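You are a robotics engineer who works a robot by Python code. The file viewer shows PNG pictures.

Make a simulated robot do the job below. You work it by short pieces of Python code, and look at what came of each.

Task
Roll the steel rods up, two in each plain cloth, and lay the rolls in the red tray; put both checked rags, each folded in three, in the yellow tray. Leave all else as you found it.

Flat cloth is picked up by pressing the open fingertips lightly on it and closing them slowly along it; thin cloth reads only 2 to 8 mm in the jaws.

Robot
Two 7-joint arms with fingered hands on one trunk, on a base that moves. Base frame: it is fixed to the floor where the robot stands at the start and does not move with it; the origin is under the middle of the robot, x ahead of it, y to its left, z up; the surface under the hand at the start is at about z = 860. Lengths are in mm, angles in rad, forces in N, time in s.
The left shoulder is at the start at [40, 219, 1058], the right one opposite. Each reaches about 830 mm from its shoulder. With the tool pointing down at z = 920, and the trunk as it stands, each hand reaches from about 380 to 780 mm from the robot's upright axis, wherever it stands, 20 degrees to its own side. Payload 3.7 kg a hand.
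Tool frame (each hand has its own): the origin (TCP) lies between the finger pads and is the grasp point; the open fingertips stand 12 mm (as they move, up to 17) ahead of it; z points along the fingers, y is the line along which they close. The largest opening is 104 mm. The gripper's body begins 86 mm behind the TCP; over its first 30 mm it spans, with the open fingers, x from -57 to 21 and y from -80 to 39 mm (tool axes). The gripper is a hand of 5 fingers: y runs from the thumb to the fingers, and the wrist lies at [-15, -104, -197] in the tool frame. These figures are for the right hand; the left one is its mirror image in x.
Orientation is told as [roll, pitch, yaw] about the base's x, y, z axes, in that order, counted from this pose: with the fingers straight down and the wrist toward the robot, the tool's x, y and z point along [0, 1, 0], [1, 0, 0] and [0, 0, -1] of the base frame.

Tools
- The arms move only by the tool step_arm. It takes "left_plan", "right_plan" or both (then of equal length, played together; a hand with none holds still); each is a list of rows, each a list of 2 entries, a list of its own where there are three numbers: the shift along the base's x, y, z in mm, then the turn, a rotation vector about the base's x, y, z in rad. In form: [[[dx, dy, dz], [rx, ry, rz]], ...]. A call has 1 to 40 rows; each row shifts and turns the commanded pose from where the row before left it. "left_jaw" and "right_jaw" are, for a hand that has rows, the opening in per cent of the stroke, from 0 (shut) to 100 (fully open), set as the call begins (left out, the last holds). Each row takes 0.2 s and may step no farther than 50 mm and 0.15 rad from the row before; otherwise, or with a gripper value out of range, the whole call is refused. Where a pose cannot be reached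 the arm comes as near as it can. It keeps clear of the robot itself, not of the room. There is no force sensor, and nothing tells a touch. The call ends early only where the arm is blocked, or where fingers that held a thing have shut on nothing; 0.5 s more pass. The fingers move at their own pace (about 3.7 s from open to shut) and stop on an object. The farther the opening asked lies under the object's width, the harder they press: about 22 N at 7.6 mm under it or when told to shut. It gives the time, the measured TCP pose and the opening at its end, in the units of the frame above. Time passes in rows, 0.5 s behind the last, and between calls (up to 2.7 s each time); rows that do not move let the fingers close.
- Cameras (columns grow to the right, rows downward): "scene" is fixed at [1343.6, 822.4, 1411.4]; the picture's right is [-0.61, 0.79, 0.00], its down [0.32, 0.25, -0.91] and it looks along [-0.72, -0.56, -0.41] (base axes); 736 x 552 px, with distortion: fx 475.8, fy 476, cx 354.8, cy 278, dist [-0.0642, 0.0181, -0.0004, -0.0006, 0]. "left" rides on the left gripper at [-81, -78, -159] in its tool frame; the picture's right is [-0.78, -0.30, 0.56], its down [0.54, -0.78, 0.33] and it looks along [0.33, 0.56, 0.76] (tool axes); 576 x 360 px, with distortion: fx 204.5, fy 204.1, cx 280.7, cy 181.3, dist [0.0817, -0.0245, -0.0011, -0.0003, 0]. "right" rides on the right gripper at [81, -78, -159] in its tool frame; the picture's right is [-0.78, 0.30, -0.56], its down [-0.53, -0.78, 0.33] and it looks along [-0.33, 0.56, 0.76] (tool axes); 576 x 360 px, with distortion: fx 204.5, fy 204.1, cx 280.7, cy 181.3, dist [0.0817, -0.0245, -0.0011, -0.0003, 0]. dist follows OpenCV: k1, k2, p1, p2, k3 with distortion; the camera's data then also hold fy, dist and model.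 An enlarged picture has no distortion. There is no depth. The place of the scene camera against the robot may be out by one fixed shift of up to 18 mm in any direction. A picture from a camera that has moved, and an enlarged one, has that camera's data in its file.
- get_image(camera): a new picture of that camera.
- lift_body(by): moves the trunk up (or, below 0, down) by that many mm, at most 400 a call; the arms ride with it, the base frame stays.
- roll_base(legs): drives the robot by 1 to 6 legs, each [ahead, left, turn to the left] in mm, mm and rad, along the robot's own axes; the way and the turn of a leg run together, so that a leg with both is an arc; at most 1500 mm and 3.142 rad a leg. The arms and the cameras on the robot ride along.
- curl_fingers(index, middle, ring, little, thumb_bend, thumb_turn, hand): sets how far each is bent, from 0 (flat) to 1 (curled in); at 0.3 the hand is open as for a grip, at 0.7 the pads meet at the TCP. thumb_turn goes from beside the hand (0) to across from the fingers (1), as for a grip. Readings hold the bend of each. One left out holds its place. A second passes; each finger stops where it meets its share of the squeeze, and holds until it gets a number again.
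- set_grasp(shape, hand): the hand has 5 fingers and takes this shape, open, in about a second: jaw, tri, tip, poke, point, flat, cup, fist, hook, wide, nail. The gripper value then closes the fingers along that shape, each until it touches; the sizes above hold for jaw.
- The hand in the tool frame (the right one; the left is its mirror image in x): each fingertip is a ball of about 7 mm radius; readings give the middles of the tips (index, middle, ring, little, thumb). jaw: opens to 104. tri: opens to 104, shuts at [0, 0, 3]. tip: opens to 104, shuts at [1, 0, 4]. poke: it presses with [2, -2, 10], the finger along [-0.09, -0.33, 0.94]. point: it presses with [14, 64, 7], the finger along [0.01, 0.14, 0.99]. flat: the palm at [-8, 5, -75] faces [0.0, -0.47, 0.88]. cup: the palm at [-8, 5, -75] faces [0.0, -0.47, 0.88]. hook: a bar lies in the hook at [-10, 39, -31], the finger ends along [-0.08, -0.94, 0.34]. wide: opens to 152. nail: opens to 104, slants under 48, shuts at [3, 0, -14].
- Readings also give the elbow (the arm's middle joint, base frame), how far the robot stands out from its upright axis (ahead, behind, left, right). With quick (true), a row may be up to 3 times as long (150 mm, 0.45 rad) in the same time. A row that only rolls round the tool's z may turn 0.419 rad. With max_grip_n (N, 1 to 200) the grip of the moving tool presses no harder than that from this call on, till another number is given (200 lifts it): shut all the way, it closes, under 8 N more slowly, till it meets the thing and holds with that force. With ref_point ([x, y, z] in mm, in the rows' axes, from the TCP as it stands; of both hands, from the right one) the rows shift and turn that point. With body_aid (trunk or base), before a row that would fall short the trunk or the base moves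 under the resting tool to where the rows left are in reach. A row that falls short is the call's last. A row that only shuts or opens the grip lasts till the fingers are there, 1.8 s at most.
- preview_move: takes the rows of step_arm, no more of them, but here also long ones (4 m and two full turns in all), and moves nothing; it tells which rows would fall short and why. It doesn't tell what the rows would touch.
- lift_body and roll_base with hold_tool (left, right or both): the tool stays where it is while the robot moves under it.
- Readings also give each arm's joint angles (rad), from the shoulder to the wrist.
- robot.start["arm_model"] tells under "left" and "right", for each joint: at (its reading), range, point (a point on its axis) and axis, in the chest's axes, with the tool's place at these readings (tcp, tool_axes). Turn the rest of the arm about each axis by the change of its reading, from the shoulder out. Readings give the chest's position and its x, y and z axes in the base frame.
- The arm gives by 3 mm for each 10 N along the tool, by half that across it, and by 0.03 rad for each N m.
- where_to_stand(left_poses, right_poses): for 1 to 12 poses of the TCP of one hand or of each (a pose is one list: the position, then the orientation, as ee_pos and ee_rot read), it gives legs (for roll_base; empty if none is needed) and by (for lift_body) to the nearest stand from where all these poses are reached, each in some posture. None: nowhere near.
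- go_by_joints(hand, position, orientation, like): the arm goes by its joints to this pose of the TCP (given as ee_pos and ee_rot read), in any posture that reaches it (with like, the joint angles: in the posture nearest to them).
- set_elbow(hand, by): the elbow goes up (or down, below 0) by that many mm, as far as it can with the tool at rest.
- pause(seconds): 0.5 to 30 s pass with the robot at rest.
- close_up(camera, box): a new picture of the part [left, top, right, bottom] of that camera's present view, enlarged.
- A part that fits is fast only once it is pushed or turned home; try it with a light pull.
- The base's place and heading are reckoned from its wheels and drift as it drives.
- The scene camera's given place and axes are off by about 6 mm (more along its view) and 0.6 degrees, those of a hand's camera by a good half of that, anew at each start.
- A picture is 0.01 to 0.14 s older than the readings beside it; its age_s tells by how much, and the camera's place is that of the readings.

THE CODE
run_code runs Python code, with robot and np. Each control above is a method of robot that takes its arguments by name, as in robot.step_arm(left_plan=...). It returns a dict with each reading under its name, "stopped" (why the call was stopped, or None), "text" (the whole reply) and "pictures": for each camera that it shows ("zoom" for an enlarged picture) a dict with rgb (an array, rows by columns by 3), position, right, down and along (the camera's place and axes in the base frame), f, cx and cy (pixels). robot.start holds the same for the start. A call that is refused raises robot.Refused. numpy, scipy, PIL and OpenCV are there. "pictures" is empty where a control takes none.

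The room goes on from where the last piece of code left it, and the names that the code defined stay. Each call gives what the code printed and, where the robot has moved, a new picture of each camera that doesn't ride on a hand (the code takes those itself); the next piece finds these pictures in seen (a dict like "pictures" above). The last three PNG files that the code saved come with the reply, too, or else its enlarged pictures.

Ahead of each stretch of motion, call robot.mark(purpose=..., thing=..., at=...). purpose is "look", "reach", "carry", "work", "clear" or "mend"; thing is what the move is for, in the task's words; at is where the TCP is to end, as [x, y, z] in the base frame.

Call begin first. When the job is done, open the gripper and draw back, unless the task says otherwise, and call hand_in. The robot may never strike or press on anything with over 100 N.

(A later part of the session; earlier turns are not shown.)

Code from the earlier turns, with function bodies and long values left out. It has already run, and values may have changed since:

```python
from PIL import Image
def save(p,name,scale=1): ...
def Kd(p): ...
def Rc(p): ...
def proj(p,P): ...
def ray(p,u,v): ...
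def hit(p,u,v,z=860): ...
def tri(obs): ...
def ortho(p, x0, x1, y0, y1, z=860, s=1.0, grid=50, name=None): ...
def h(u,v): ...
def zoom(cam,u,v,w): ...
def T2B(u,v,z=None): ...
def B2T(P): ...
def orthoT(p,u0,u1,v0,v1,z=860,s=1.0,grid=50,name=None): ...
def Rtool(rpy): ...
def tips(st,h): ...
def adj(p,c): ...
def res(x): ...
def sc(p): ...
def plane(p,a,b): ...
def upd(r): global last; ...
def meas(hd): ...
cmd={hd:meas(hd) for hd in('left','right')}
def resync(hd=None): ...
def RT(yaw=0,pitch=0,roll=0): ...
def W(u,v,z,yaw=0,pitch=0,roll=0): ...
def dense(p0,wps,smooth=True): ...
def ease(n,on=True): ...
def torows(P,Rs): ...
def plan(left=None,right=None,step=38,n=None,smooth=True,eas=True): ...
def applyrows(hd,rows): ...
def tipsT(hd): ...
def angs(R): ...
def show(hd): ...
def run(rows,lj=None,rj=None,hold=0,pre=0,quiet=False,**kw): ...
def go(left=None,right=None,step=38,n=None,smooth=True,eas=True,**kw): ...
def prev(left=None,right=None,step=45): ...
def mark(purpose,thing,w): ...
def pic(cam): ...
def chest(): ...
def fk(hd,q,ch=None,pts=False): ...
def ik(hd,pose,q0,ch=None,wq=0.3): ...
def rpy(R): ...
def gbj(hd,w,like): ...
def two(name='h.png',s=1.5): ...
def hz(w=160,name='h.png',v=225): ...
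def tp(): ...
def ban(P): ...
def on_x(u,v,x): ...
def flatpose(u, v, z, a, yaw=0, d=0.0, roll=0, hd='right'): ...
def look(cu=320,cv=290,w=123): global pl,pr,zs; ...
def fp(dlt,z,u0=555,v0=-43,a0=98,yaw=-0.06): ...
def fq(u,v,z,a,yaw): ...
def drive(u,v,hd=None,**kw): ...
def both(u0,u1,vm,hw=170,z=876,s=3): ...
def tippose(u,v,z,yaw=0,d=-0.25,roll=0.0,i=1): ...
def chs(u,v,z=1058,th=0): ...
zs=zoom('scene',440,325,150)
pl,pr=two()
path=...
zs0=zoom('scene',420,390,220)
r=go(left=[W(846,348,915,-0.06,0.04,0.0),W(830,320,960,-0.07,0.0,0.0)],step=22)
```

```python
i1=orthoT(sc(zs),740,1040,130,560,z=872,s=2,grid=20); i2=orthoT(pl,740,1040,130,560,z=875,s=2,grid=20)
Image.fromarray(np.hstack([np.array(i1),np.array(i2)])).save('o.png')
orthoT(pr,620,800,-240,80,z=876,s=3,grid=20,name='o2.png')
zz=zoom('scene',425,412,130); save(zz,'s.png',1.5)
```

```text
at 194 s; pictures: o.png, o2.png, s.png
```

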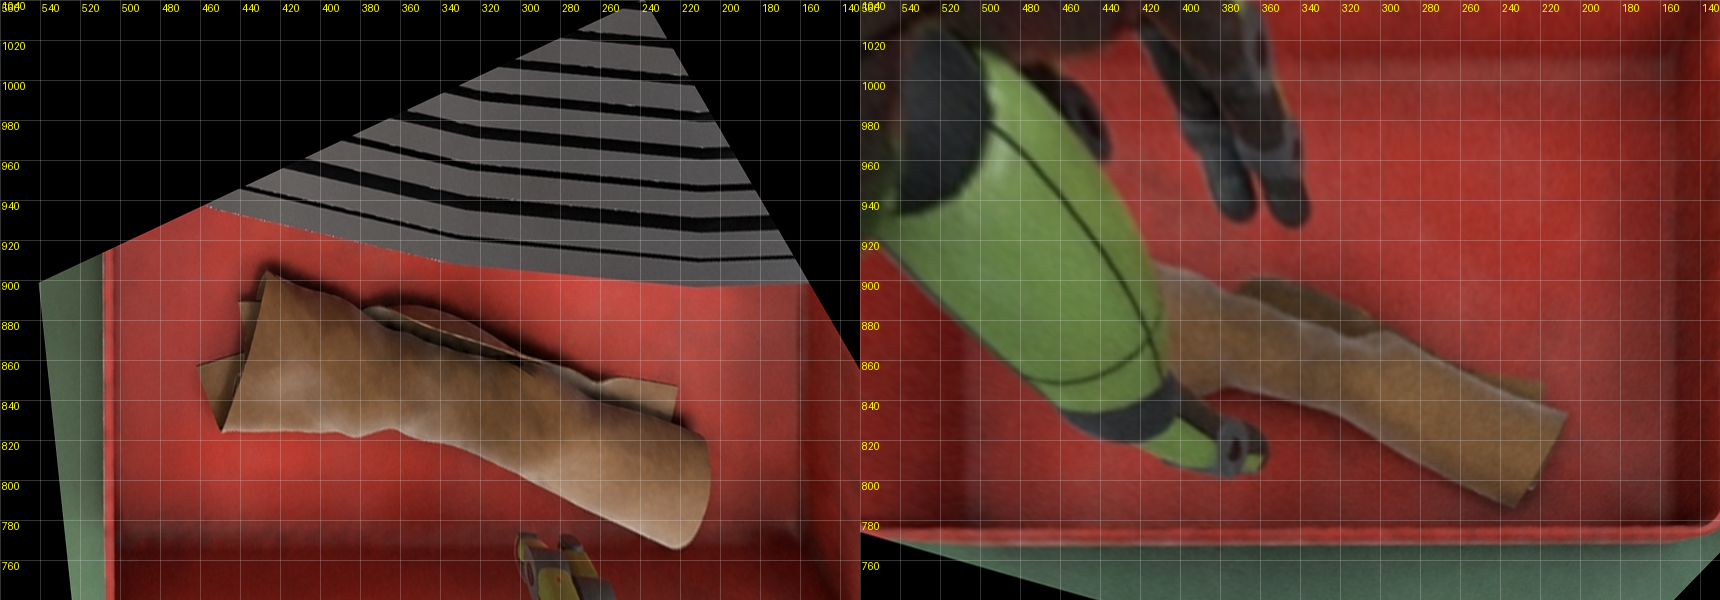

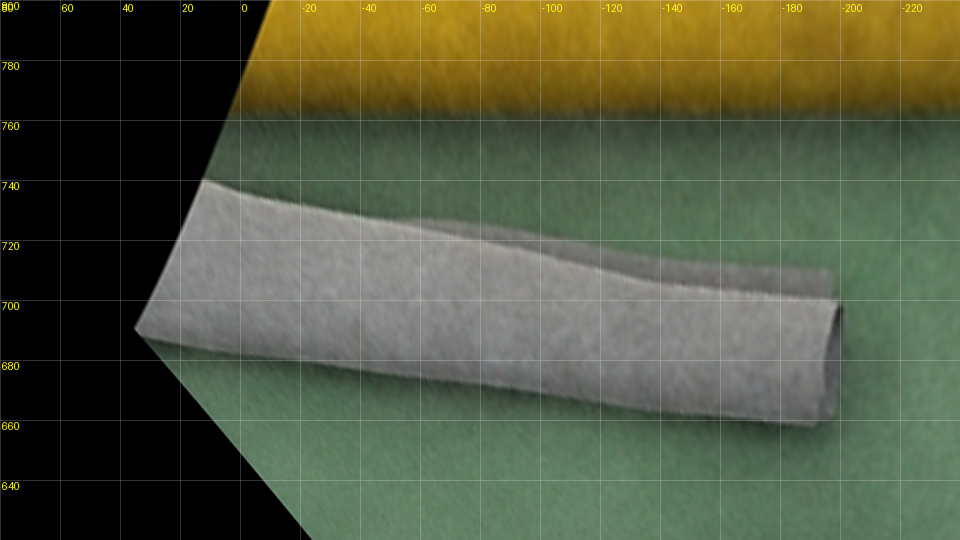

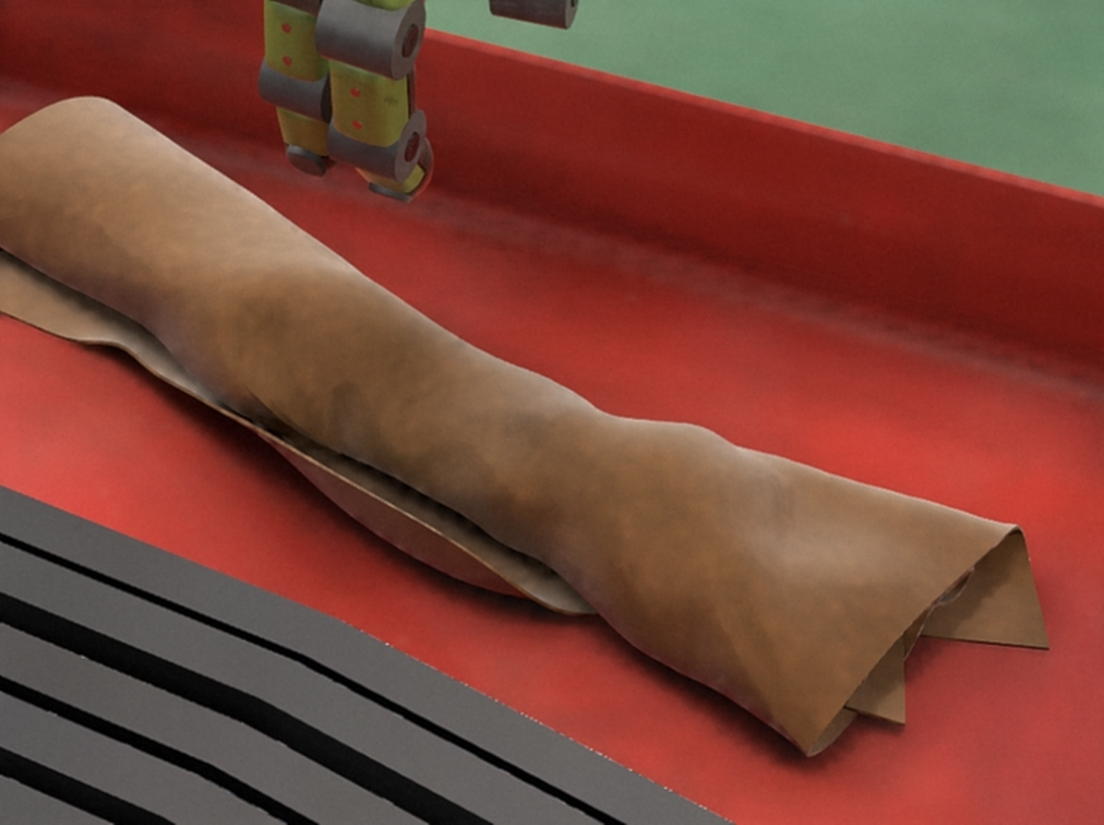

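```python
mark('reach','roll',W(694,-72,874.5))
path=[W(740,150,965,-0.1,0.0),W(697,-45,935,-0.14,0.0),W(694,-72,903,-0.15,-0.01),W(694,-72,874.5,-0.15,-0.015)]
r=prev(left=path)
assert 'every row' in r['text']
r=go(left=path,step=36)
zl0=zoom('left',300,215,240); save(zl0,'l0.png',1.5)
tp()
```

```text
every row is in reach
left fingertips at the last pose, as now bent (base frame): [[733.0, 75.0, 871.0], [732.0, 93.0, 871.0], [683.0, 106.0, 929.0], [680.0, 118.0, 936.0], [653.0, 79.0, 871.0]]
left T [694.1 -71.5 876.3] ypr [-0.151 -0.016 -0.003] err [0.1 0.5 1.8] w 65.6 q [ 1.63 -0.18 -1.61  1.18  1.02 -1.33  1.3 ] t 196.8
left [[731.0, -86.0, 872.6], [735.1, -68.7, 871.9], [654.5, -65.8, 872.9]] [0.45, 0.45, 0.95, 0.96, 0.44, 0.99]
right [[653.3, -269.7, 962.2], [652.4, -286.4, 961.0], [534.6, -274.9, 964.8]] [0.3, 0.3, 0.95, 0.96, 0.14, 0.97]
at 197 s; pictures: scene, l0.png
```

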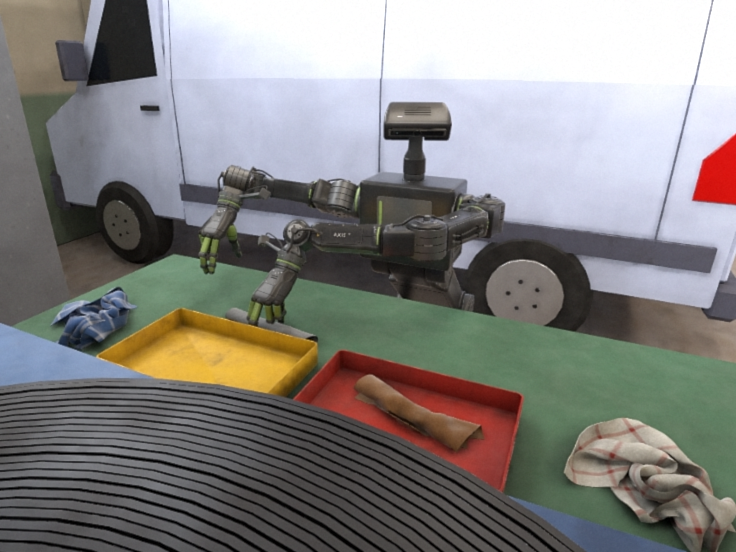

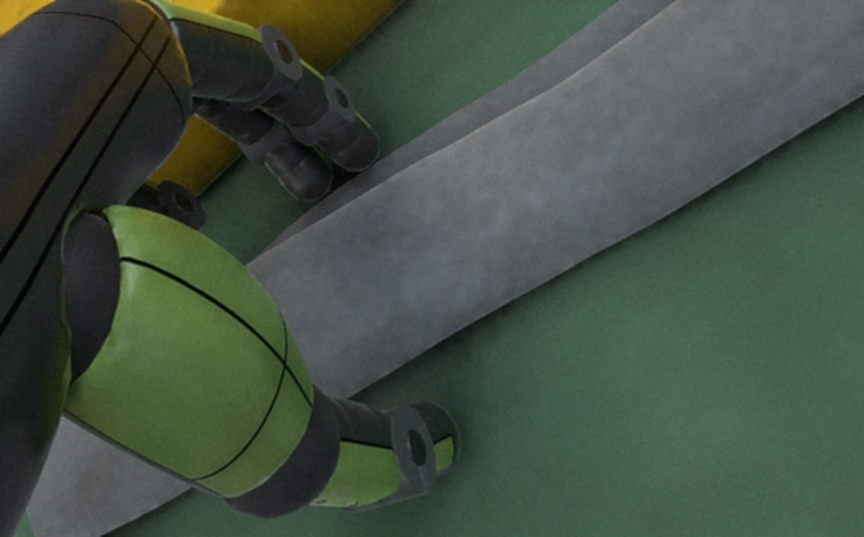

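```python
r=go(left=[cmd['left']],n=1,lj=0,max_grip_n=18,hold=3)
tp(); zl0=zoom('left',300,215,240); save(zl0,'l0.png',1.5)
mark('carry','roll',W(932,322,881))
r=go(left=[W(692,-72,902,-0.15,-0.015)],n=4)
tp(); look(275,305,140)
```

```text
left T [693.9 -71.2 876.8] ypr [-0.148 -0.016 -0.005] err [-0.1  0.8  2.3] w 10.3 q [ 1.64 -0.18 -1.61  1.18  1.02 -1.33  1.3 ] t 200.1
left [[698.5, -83.5, 872.9], [702.1, -62.8, 873.0], [672.4, -68.0, 874.0]] [0.69, 0.7, 1.0, 1.0, 0.58, 1.0]
right [[653.4, -269.6, 961.8], [652.5, -286.2, 960.6], [534.7, -274.7, 964.6]] [0.3, 0.3, 0.95, 0.96, 0.14, 0.97]
left T [692.5 -70.7 902.3] ypr [-0.151 -0.016 -0.003] err [0.5 1.3 0.3] w 0.0 q [ 1.67 -0.18 -1.57  1.19  1.04 -1.37  1.28] t 202.2
left [[693.7, -77.3, 897.9], [698.1, -65.4, 897.5], [673.5, -65.2, 898.4]] [0.7, 0.7, 1.0, 1.0, 0.62, 1.0]
right [[653.7, -270.1, 961.4], [652.8, -286.8, 960.2], [535.0, -275.3, 964.2]] [0.3, 0.3, 0.95, 0.96, 0.14, 0.97]
at 202 s; pictures: scene, l0.png, h.png, s.png
```

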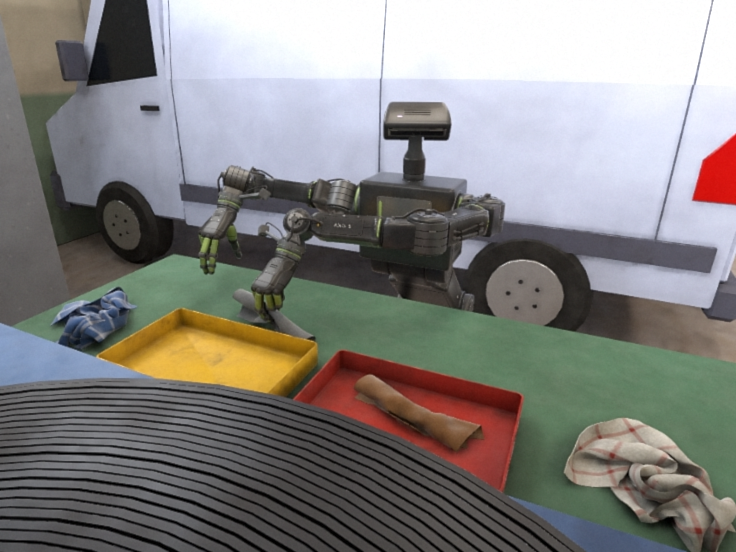

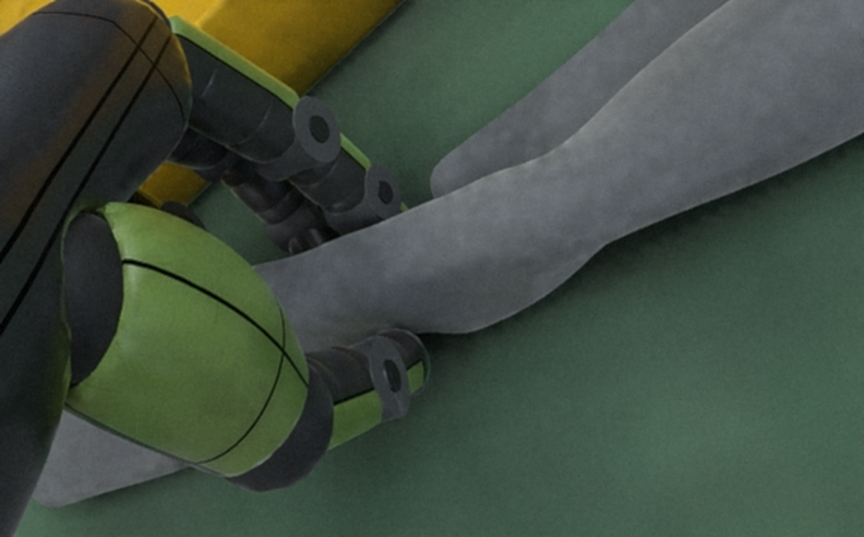

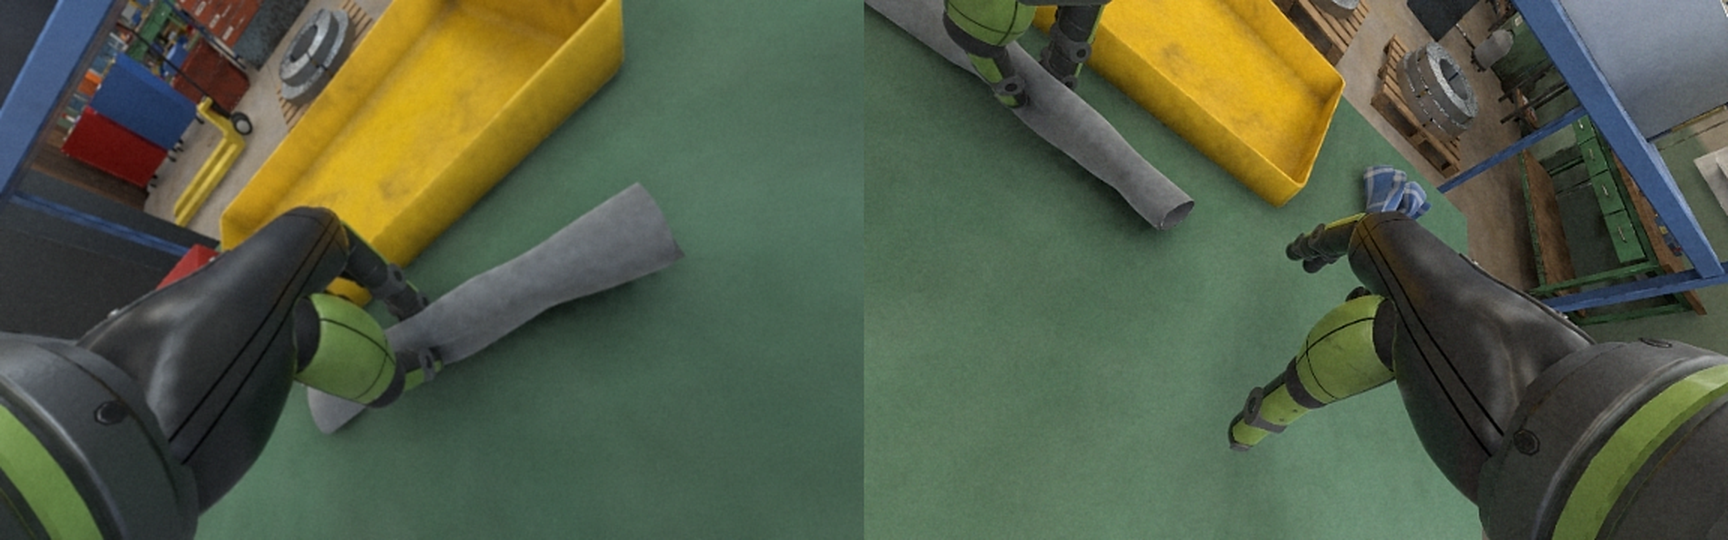

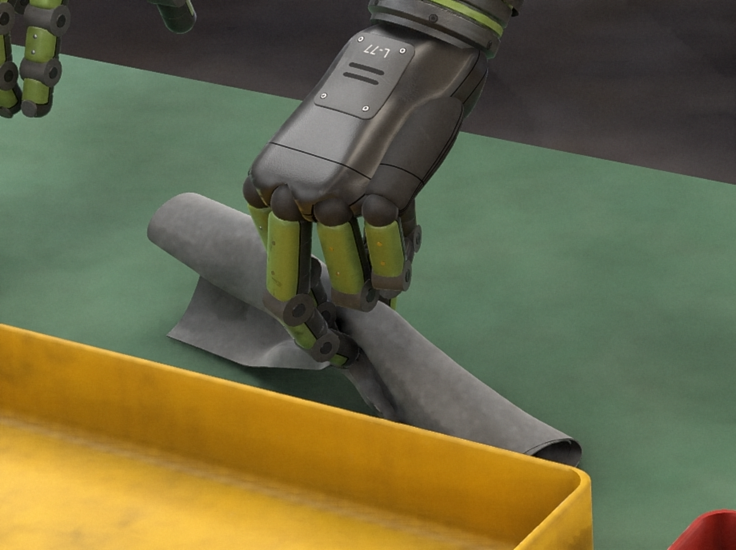

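```python
print('kink',B2T(hit(zl0,605/1.5,243/1.5,872)).round(),'bulge',B2T(hit(zl0,470/1.5,333/1.5,878)).round())
a=zoom('right',140,90,200); b=zoom('left',350,195,260)
Image.fromarray(np.hstack([b['rgb'],a['rgb']])).resize((1728,540),Image.LANCZOS).save('h.png')
X,e=tri([(pl,660/1.5,215/1.5),(pr,(1176-864)/1.5,215/1.5)]); print('right end',B2T(X).round(),e)
print('left end',B2T(hit(sc(zs),560,455,875)).round())
```

```text
kink [ 669. -123.  872.] bulge [669. -87. 878.]
right end [ 653. -188.  923.] [np.float64(1.8573403811142302), np.float64(1.8573403811142366)]
left end [702.  48. 875.]
at 202 s; pictures: h.png
```

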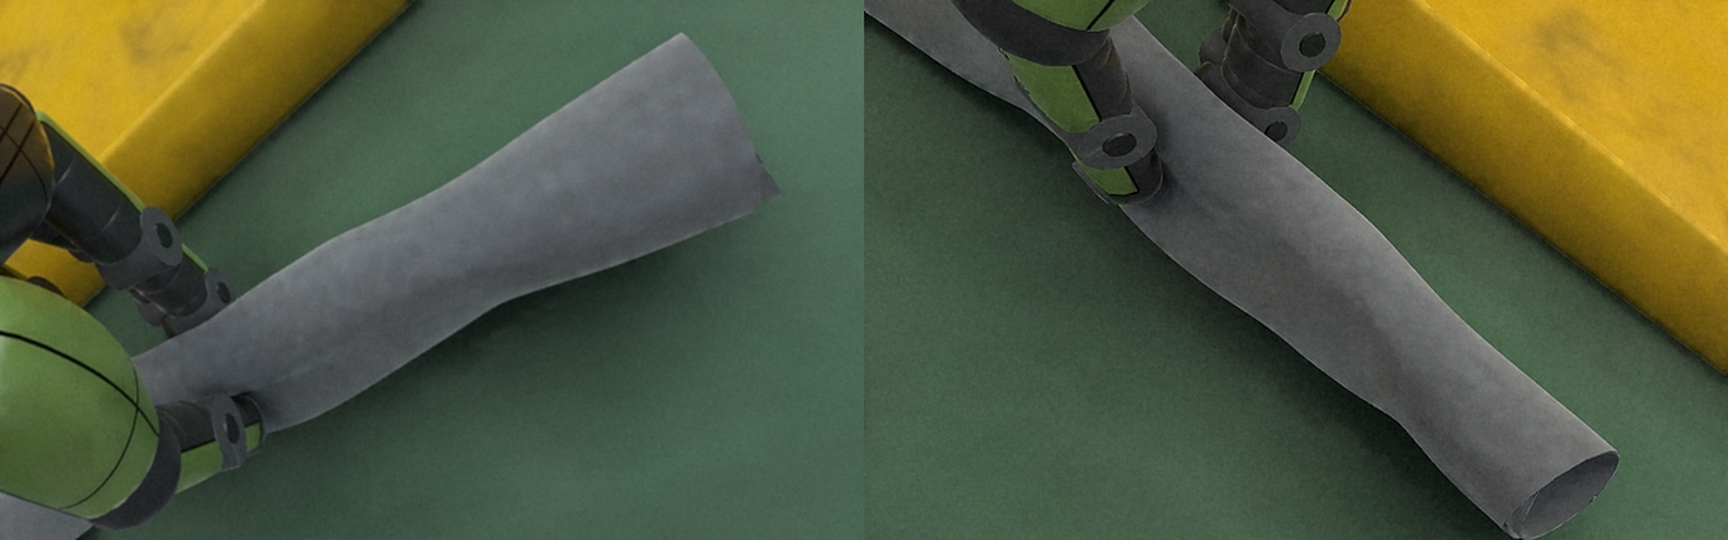

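```python
mark('mend','roll',W(696,-52,874.5))
r=go(left=[W(690,-72,877,-0.15,-0.015)],n=3)
r=go(left=[W(694,-72.5,878,-0.15,-0.015)],n=8,eas=False,lj=58)
a=zoom('right',140,90,200); b=zoom('left',330,205,300)
Image.fromarray(np.hstack([b['rgb'],a['rgb']])).resize((1728,540),Image.LANCZOS).save('h.png')
zs=zoom('scene',275,305,140); save(zs,'s.png'); pl=pic('left'); pr=pic('right'); orthoT(pl,620,800,-240,80,z=878,s=3,grid=20,name='o.png'); tp()
```

```text
left T [690.1 -70.5 885.5] ypr [-0.151 -0.021 -0.003] err [0.1 1.5 8.5] w 0.0 q [ 1.64 -0.17 -1.59  1.2   1.01 -1.35  1.3 ] t 203.1
left T [693.5 -71.1 878.2] ypr [-0.151 -0.014 -0.001] err [-0.5  1.4  0.2] w 59.8 q [ 1.63 -0.18 -1.6   1.19  1.01 -1.34  1.3 ] t 205.8
left [[728.9, -84.7, 874.8], [731.3, -68.1, 874.8], [655.2, -64.9, 875.6]] [0.47, 0.47, 0.95, 0.96, 0.49, 1.0]
right [[653.5, -270.0, 961.7], [652.6, -286.7, 960.5], [534.8, -275.2, 964.5]] [0.3, 0.3, 0.95, 0.96, 0.14, 0.97]
at 206 s; pictures: scene, h.png, s.png, o.png
```

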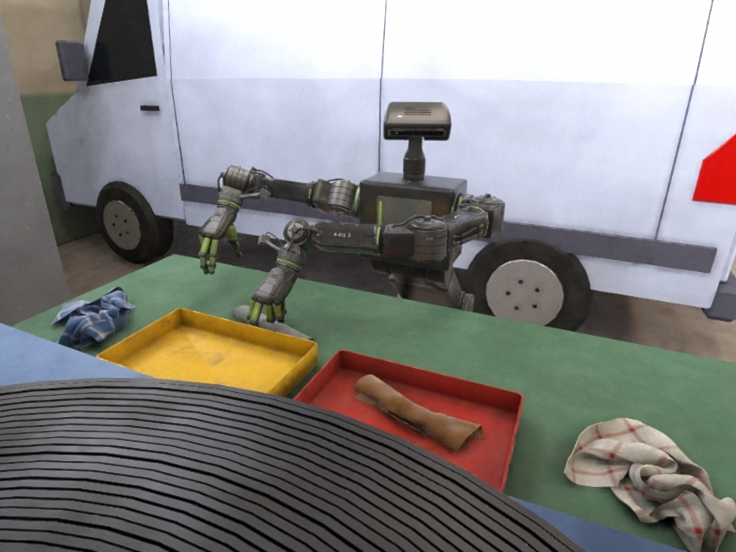

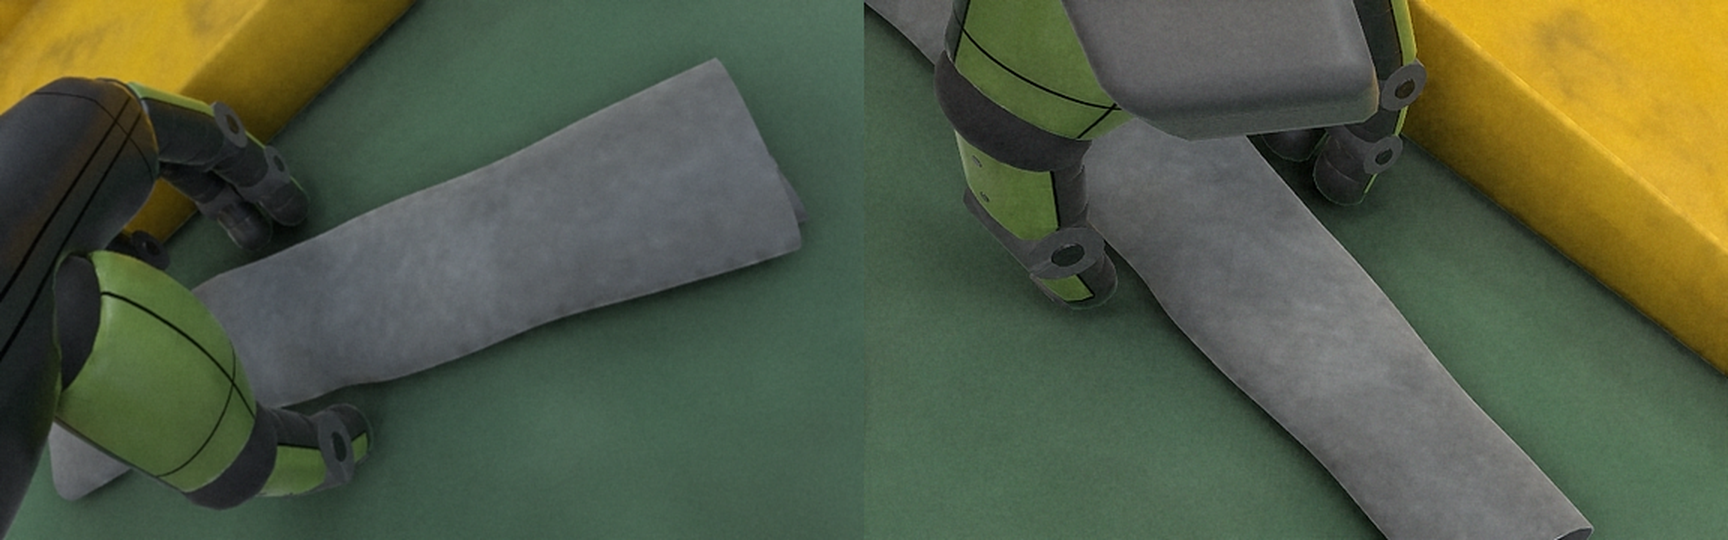

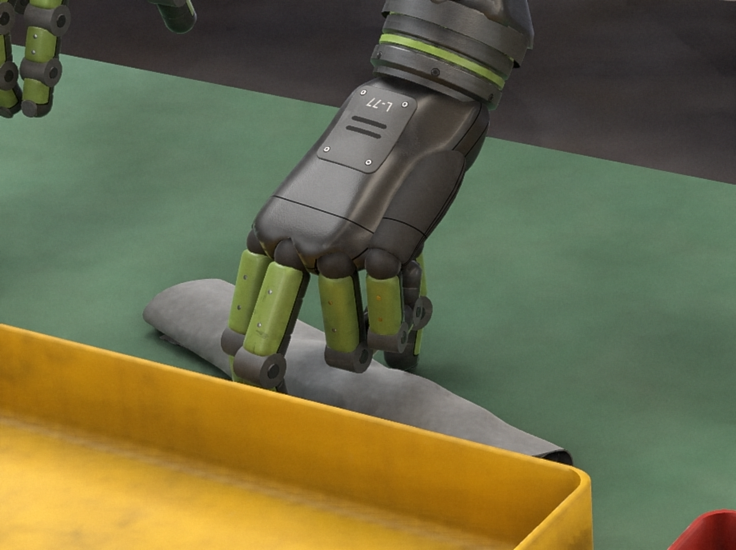

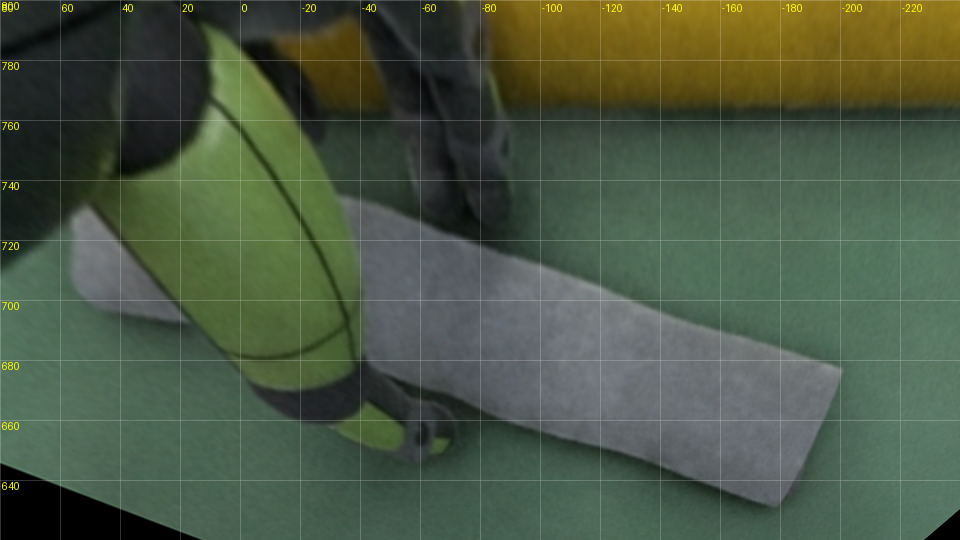

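```python
r=go(left=[W(697,-62,879,-0.24,-0.015),W(700,-52,875,-0.3,-0.015)],n=3)
r=go(left=[cmd['left']],n=1,lj=0,max_grip_n=18,hold=3)
tp(); zl0=zoom('left',300,215,240); save(zl0,'l0.png',1.5)
mark('carry','roll',W(932,322,881))
r=go(left=[W(698,-52,905,-0.3,-0.015)],n=4)
tp(); look(275,305,140)
```

```text
left T [699.2 -50.4 875.9] ypr [-0.298 -0.016 -0.002] err [-0.8  1.6  0.9] w 59.6 q [ 1.63 -0.07 -1.61  1.28  1.04 -1.24  1.16] t 206.8
left T [699.8 -50.8 877.4] ypr [-0.298 -0.019 -0.001] err [-0.2  1.2  2.4] w 15.4 q [ 1.63 -0.07 -1.61  1.28  1.04 -1.24  1.16] t 210.5
left [[705.5, -59.0, 871.0], [711.1, -43.9, 873.5], [667.3, -40.1, 873.3]] [0.65, 0.68, 1.0, 1.0, 0.55, 1.0]
right [[653.2, -270.1, 961.7], [652.4, -286.8, 960.5], [534.5, -275.3, 964.5]] [0.3, 0.3, 0.95, 0.96, 0.14, 0.97]
left T [698.4 -50.2 904.6] ypr [-0.296 -0.018  0.003] err [ 0.4  1.8 -0.4] w 1.8 q [ 1.67 -0.07 -1.57  1.28  1.07 -1.28  1.14] t 211.8
left [[691.6, -59.8, 902.1], [701.9, -42.9, 901.6], [671.8, -40.7, 902.0]] [0.71, 0.72, 1.0, 1.0, 0.58, 1.0]
right [[653.7, -270.0, 961.6], [652.8, -286.7, 960.4], [535.0, -275.2, 964.4]] [0.3, 0.3, 0.95, 0.96, 0.14, 0.97]
at 212 s; pictures: scene, l0.png, h.png, s.png
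```

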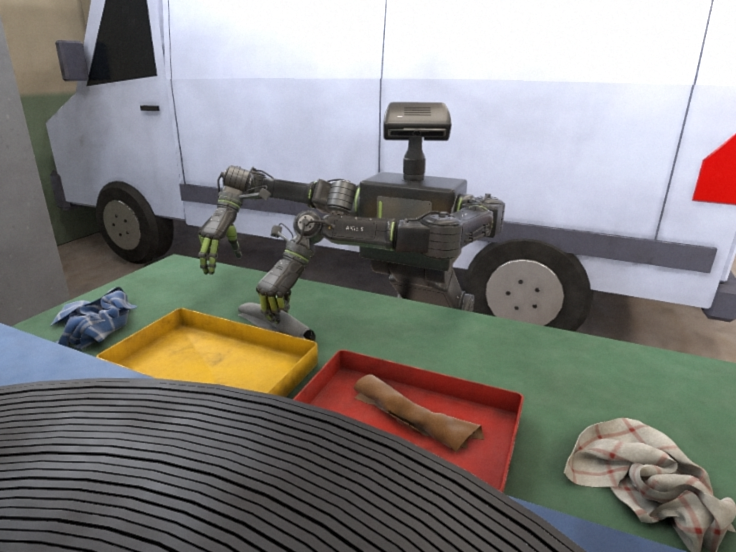

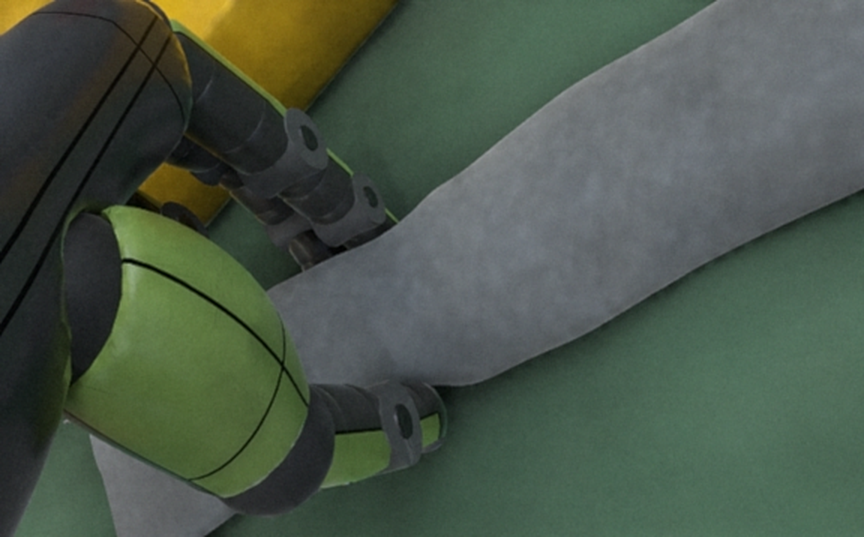

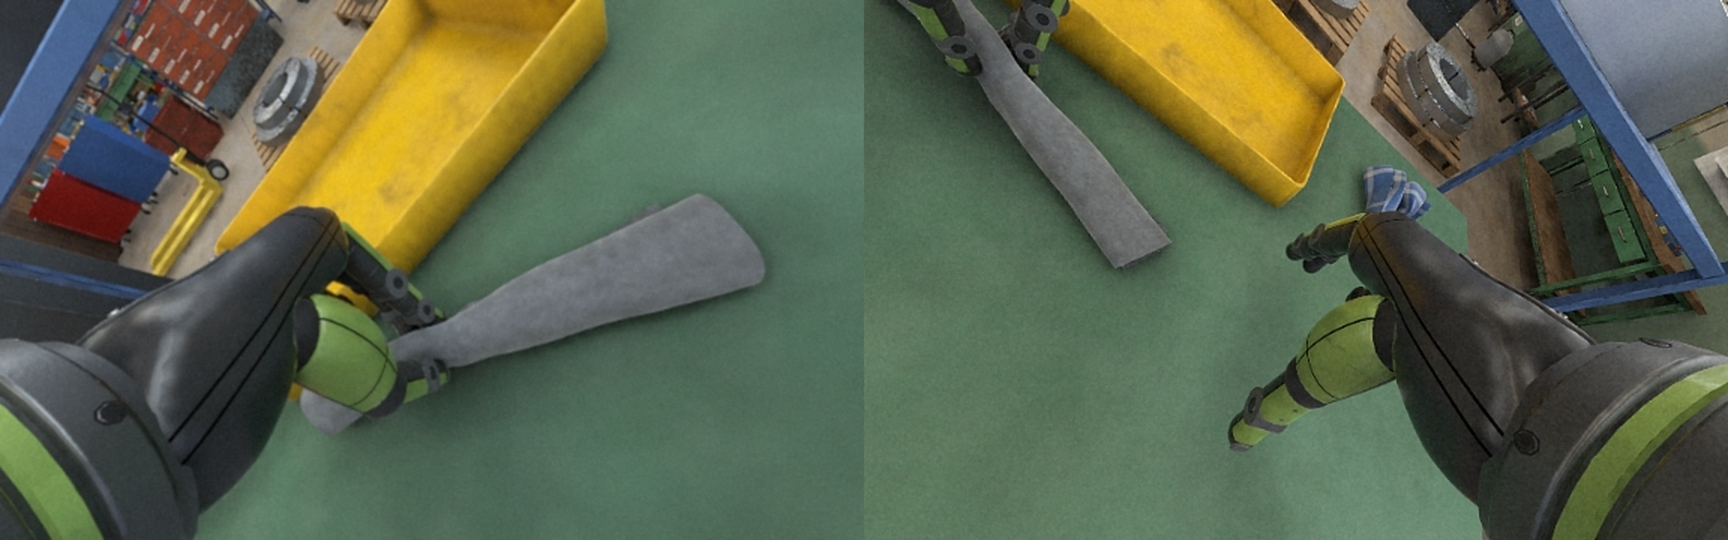

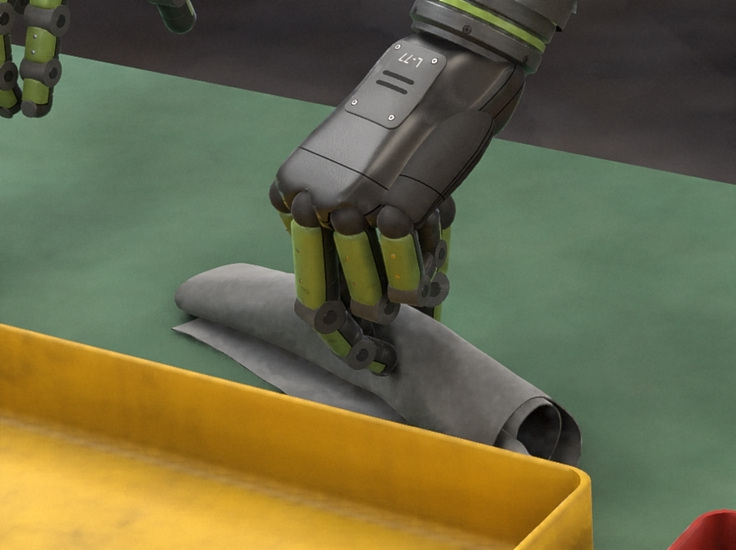

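```python
r=go(left=[W(692,-50,945,-0.28,-0.015)],n=6)
tp(); look(275,295,140)
```

```text
left T [692.3 -49.1 944.8] ypr [-0.278 -0.012 -0.   ] err [ 0.3  0.9 -0.2] w 0.0 q [ 1.73 -0.07 -1.51  1.28  1.12 -1.36  1.12] t 213.9
left [[685.7, -58.7, 942.4], [694.7, -40.1, 940.8], [666.2, -40.3, 939.9]] [0.71, 0.71, 1.0, 1.0, 0.58, 1.0]
right [[653.7, -270.1, 961.5], [652.8, -286.8, 960.3], [535.0, -275.3, 964.3]] [0.3, 0.3, 0.95, 0.96, 0.14, 0.97]
at 214 s; pictures: scene, h.png, s.png
```

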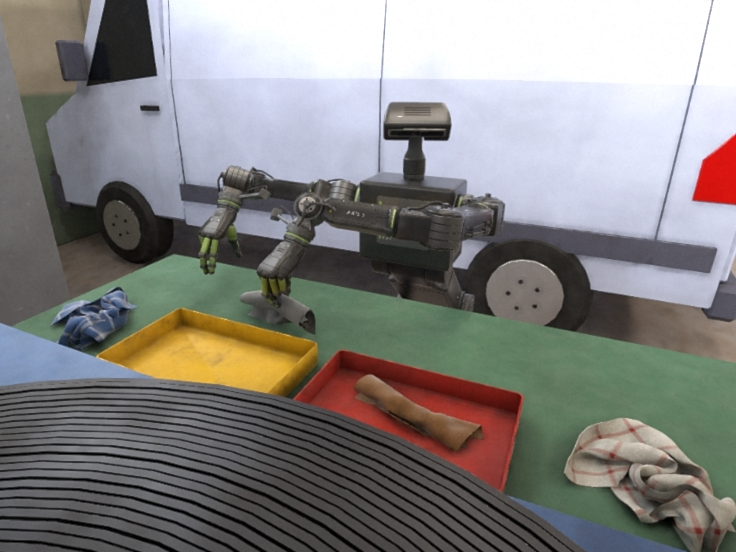

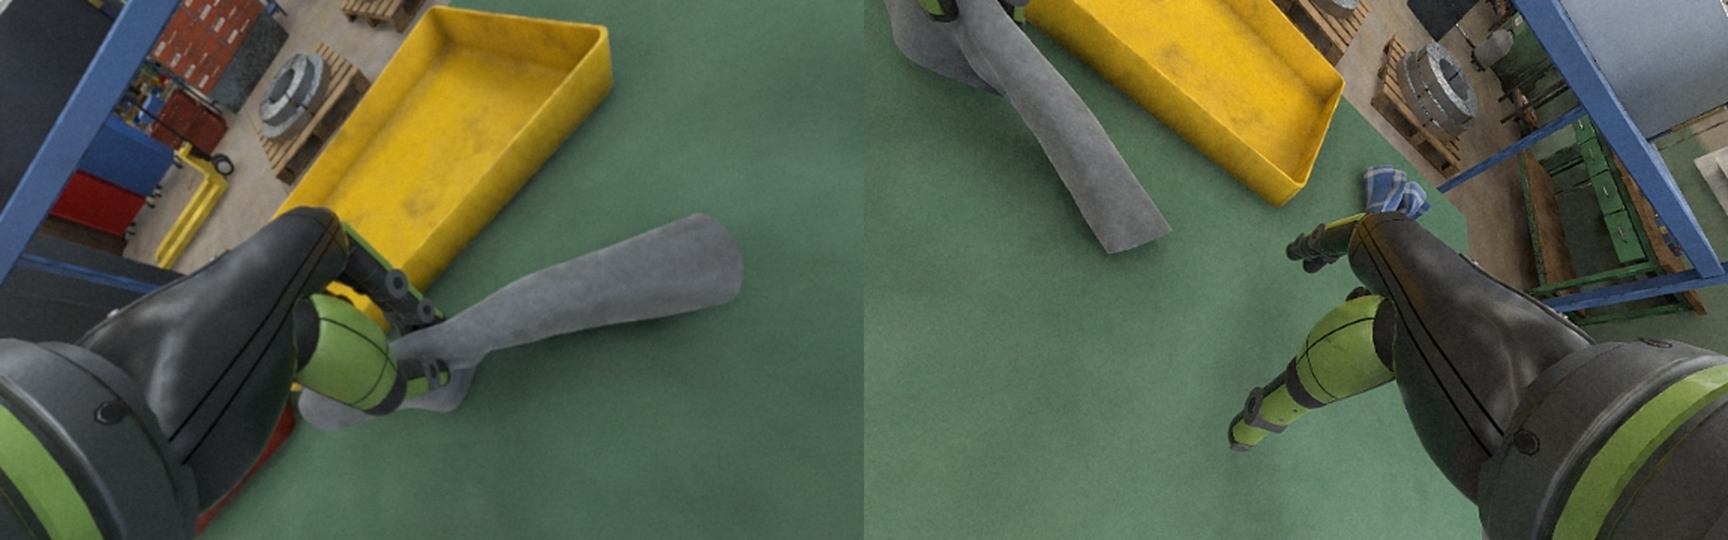

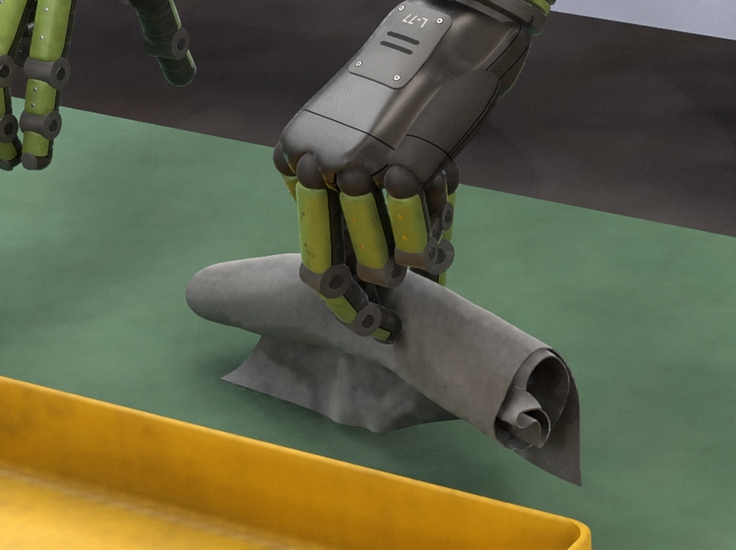

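```python
mark('carry','roll',W(928,325,890))
r=go(left=[W(700,-30,985,-0.26,-0.02),W(750,60,1005,-0.22,-0.08)],step=24)
r=drive(215,220)
tp(); look(370,330,220)
path=[W(900,280,1005,-0.17,-0.2),W(975,325,985,-0.15,-0.3),W(985,328,955,-0.15,-0.3)]
r=prev(left=path+[W(955,326,920,-0.15,-0.2),W(928,325,890,-0.15,-0.05)])
```

```text
left T [ 750.    61.5 1005.3] ypr [-0.221 -0.077  0.002] err [-0.   1.5  0.3] w 0.0 q [ 1.81  0.19 -1.47  1.34  1.17 -1.34  0.97] t 216.2
leg [ 52.589 119.675  -0.001] at [212.9 225.1] -0.005 None [640.0, 400.0, 320.0, 600.0]
left T [ 802.9  184.4 1004.7] ypr [-0.221 -0.077  0.002] err [0. 0. 0.] w 0.0 q [ 1.8   0.19 -1.47  1.34  1.17 -1.34  0.97] t 218.1
right T [ 647.4 -153.7  965. ] ypr [-0.015  0.002  0.002] err [0. 0. 0.] w 98.1 q [ 2.22  1.47 -1.88  2.05  1.41 -1.3   0.61] t 218.1
left [[797.1, 174.3, 1002.0], [806.4, 191.9, 1000.7], [776.4, 194.0, 998.7]] [0.71, 0.71, 1.0, 1.0, 0.58, 1.0]
right [[706.7, -147.3, 961.5], [705.8, -164.0, 960.3], [588.0, -152.7, 964.3]] [0.3, 0.3, 0.95, 0.96, 0.14, 0.97]
every row is in reach
left fingertips at the last pose, as now bent (base frame): [[833.0, 508.0, 888.0], [836.0, 527.0, 886.0], [826.0, 543.0, 955.0], [824.0, 555.0, 960.0], [807.0, 520.0, 884.0]]
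at 219 s; pictures: scene, h.png, s.png
```

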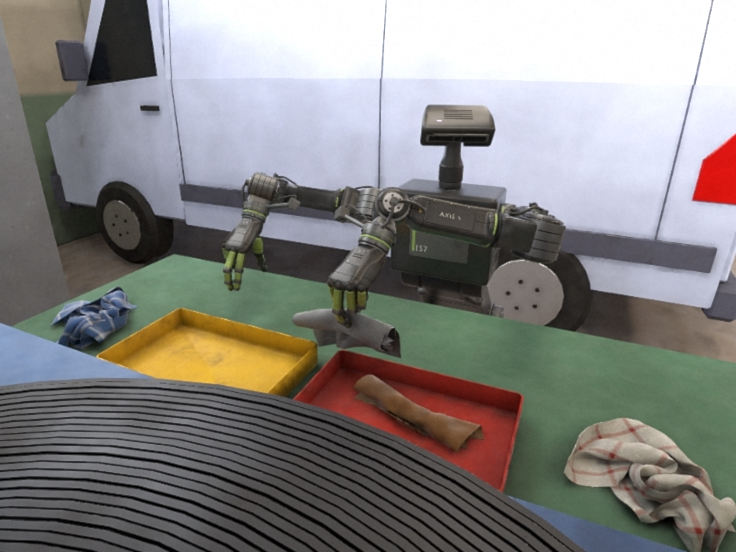

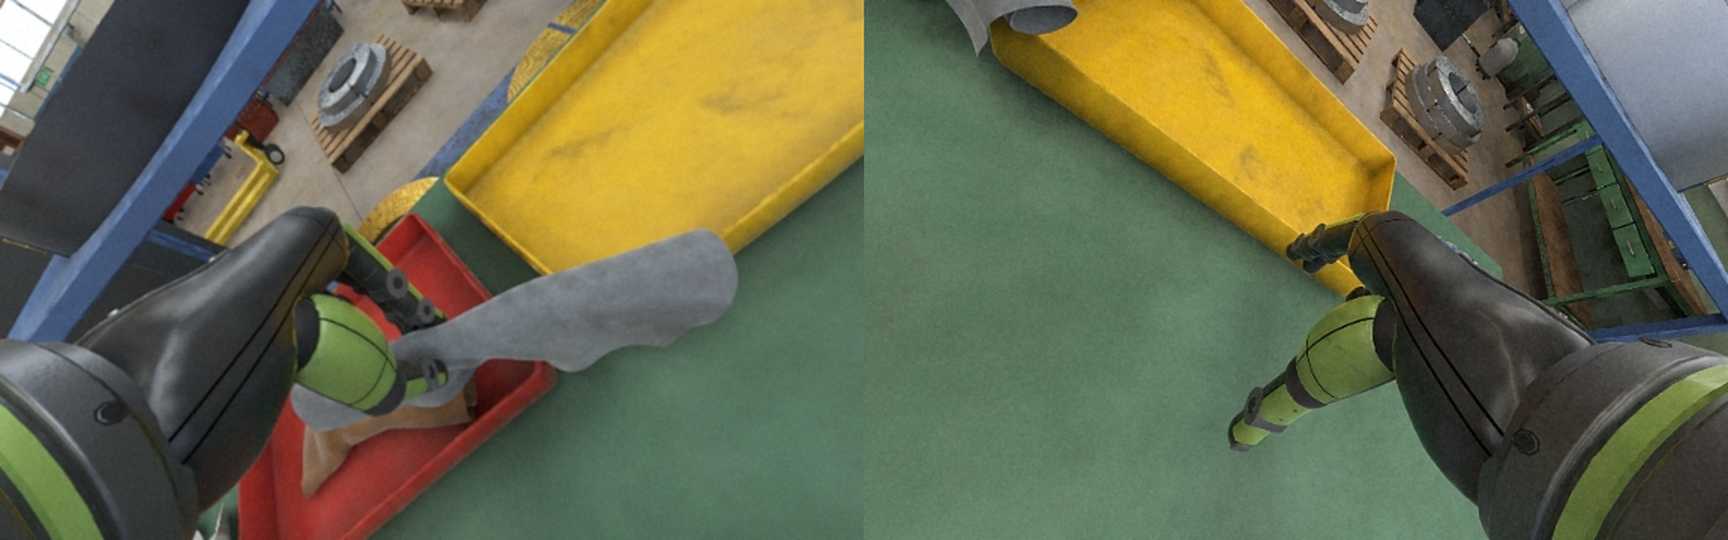

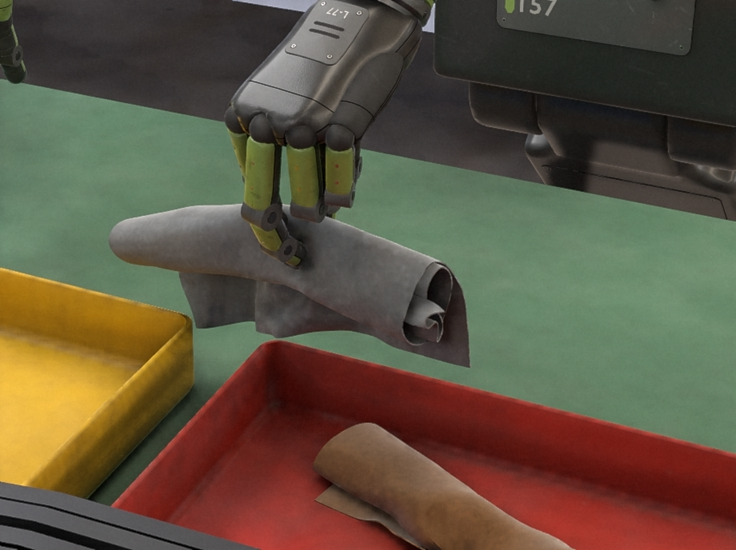

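```python
mark('carry','roll',W(934,348,888))
path=[W(900,290,1003,-0.15,-0.2),W(975,345,980,-0.1,-0.3),W(988,350,950,-0.1,-0.3),W(968,350,924,-0.13,-0.22),W(940,349,903,-0.18,-0.1)]
r=prev(left=path+[W(928,348,890,-0.2,-0.03)])
assert 'every row' in r['text']
r=go(left=path,step=22)
tp(); look(400,410,220)
```

```text
every row is in reach
left fingertips at the last pose, as now bent (base frame): [[827.0, 531.0, 888.0], [831.0, 549.0, 886.0], [824.0, 566.0, 955.0], [822.0, 578.0, 960.0], [802.0, 543.0, 885.0]]
left T [939.1 348.9 904.1] ypr [-0.18  -0.099 -0.002] err [-0.9 -0.1  1.1] w 0.0 q [ 1.59  0.32 -1.47  0.88  1.21 -0.98  0.46] t 222.7
left [[933.8, 338.6, 901.4], [941.9, 356.7, 899.1], [912.3, 357.4, 897.5]] [0.71, 0.71, 1.0, 1.0, 0.58, 1.0]
right [[706.4, -147.6, 961.7], [705.6, -164.3, 960.5], [587.7, -152.8, 964.5]] [0.3, 0.3, 0.95, 0.96, 0.14, 0.97]
at 223 s; pictures: scene, h.png, s.png
```

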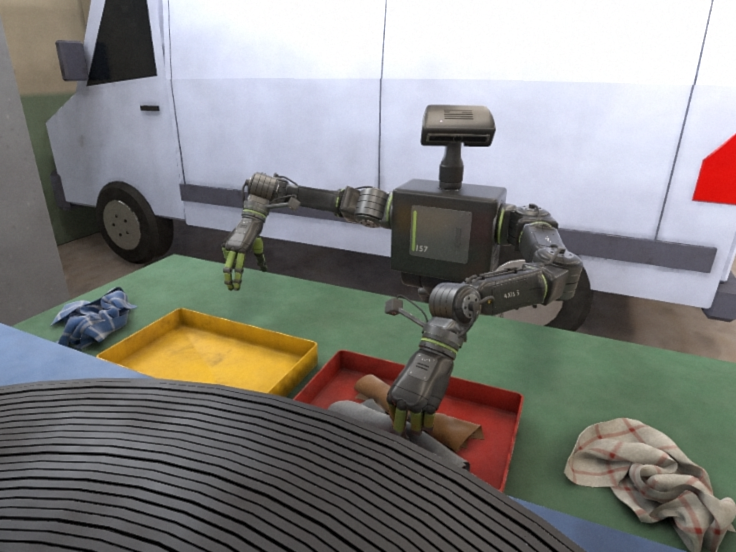

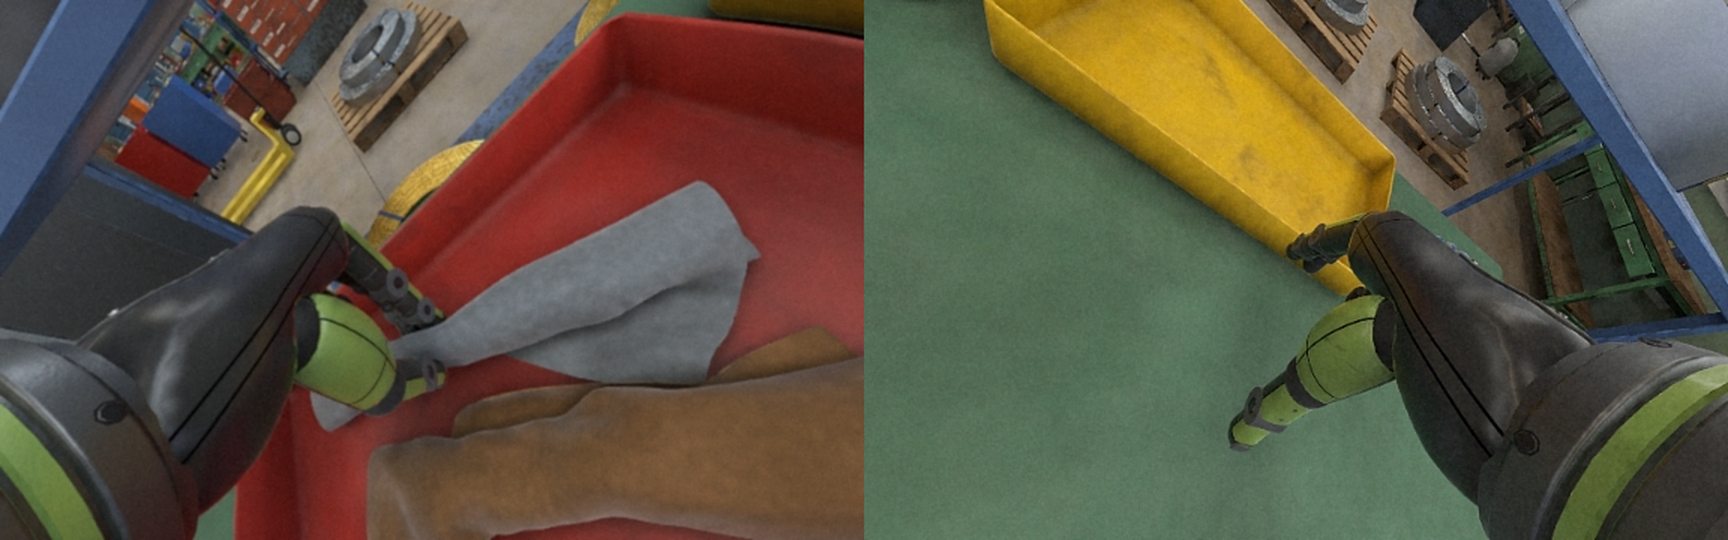

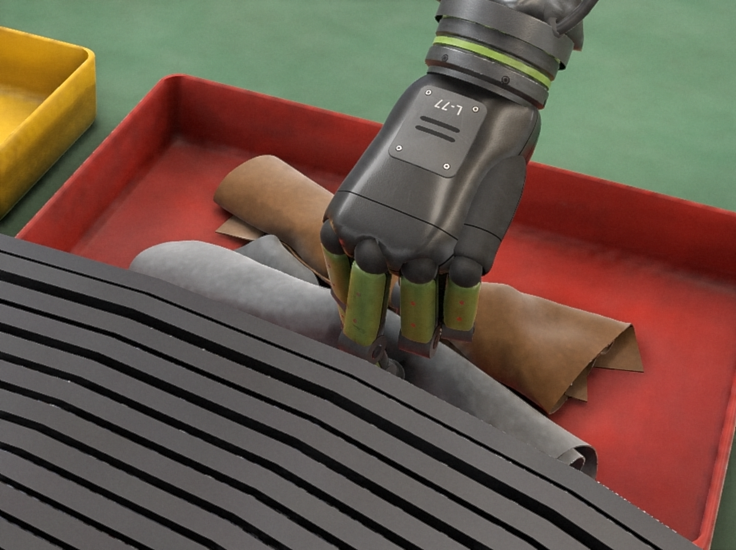

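```python
orthoT(pl,800,1040,150,500,z=872,s=3,grid=20,name='o.png')
zl=zoom('left',400,200,280); save(zl,'l.png',2)
zz=zoom('scene',375,405,110); save(zz,'s.png',1.3)
```

```text
at 223 s; pictures: o.png, l.png, s.png
```

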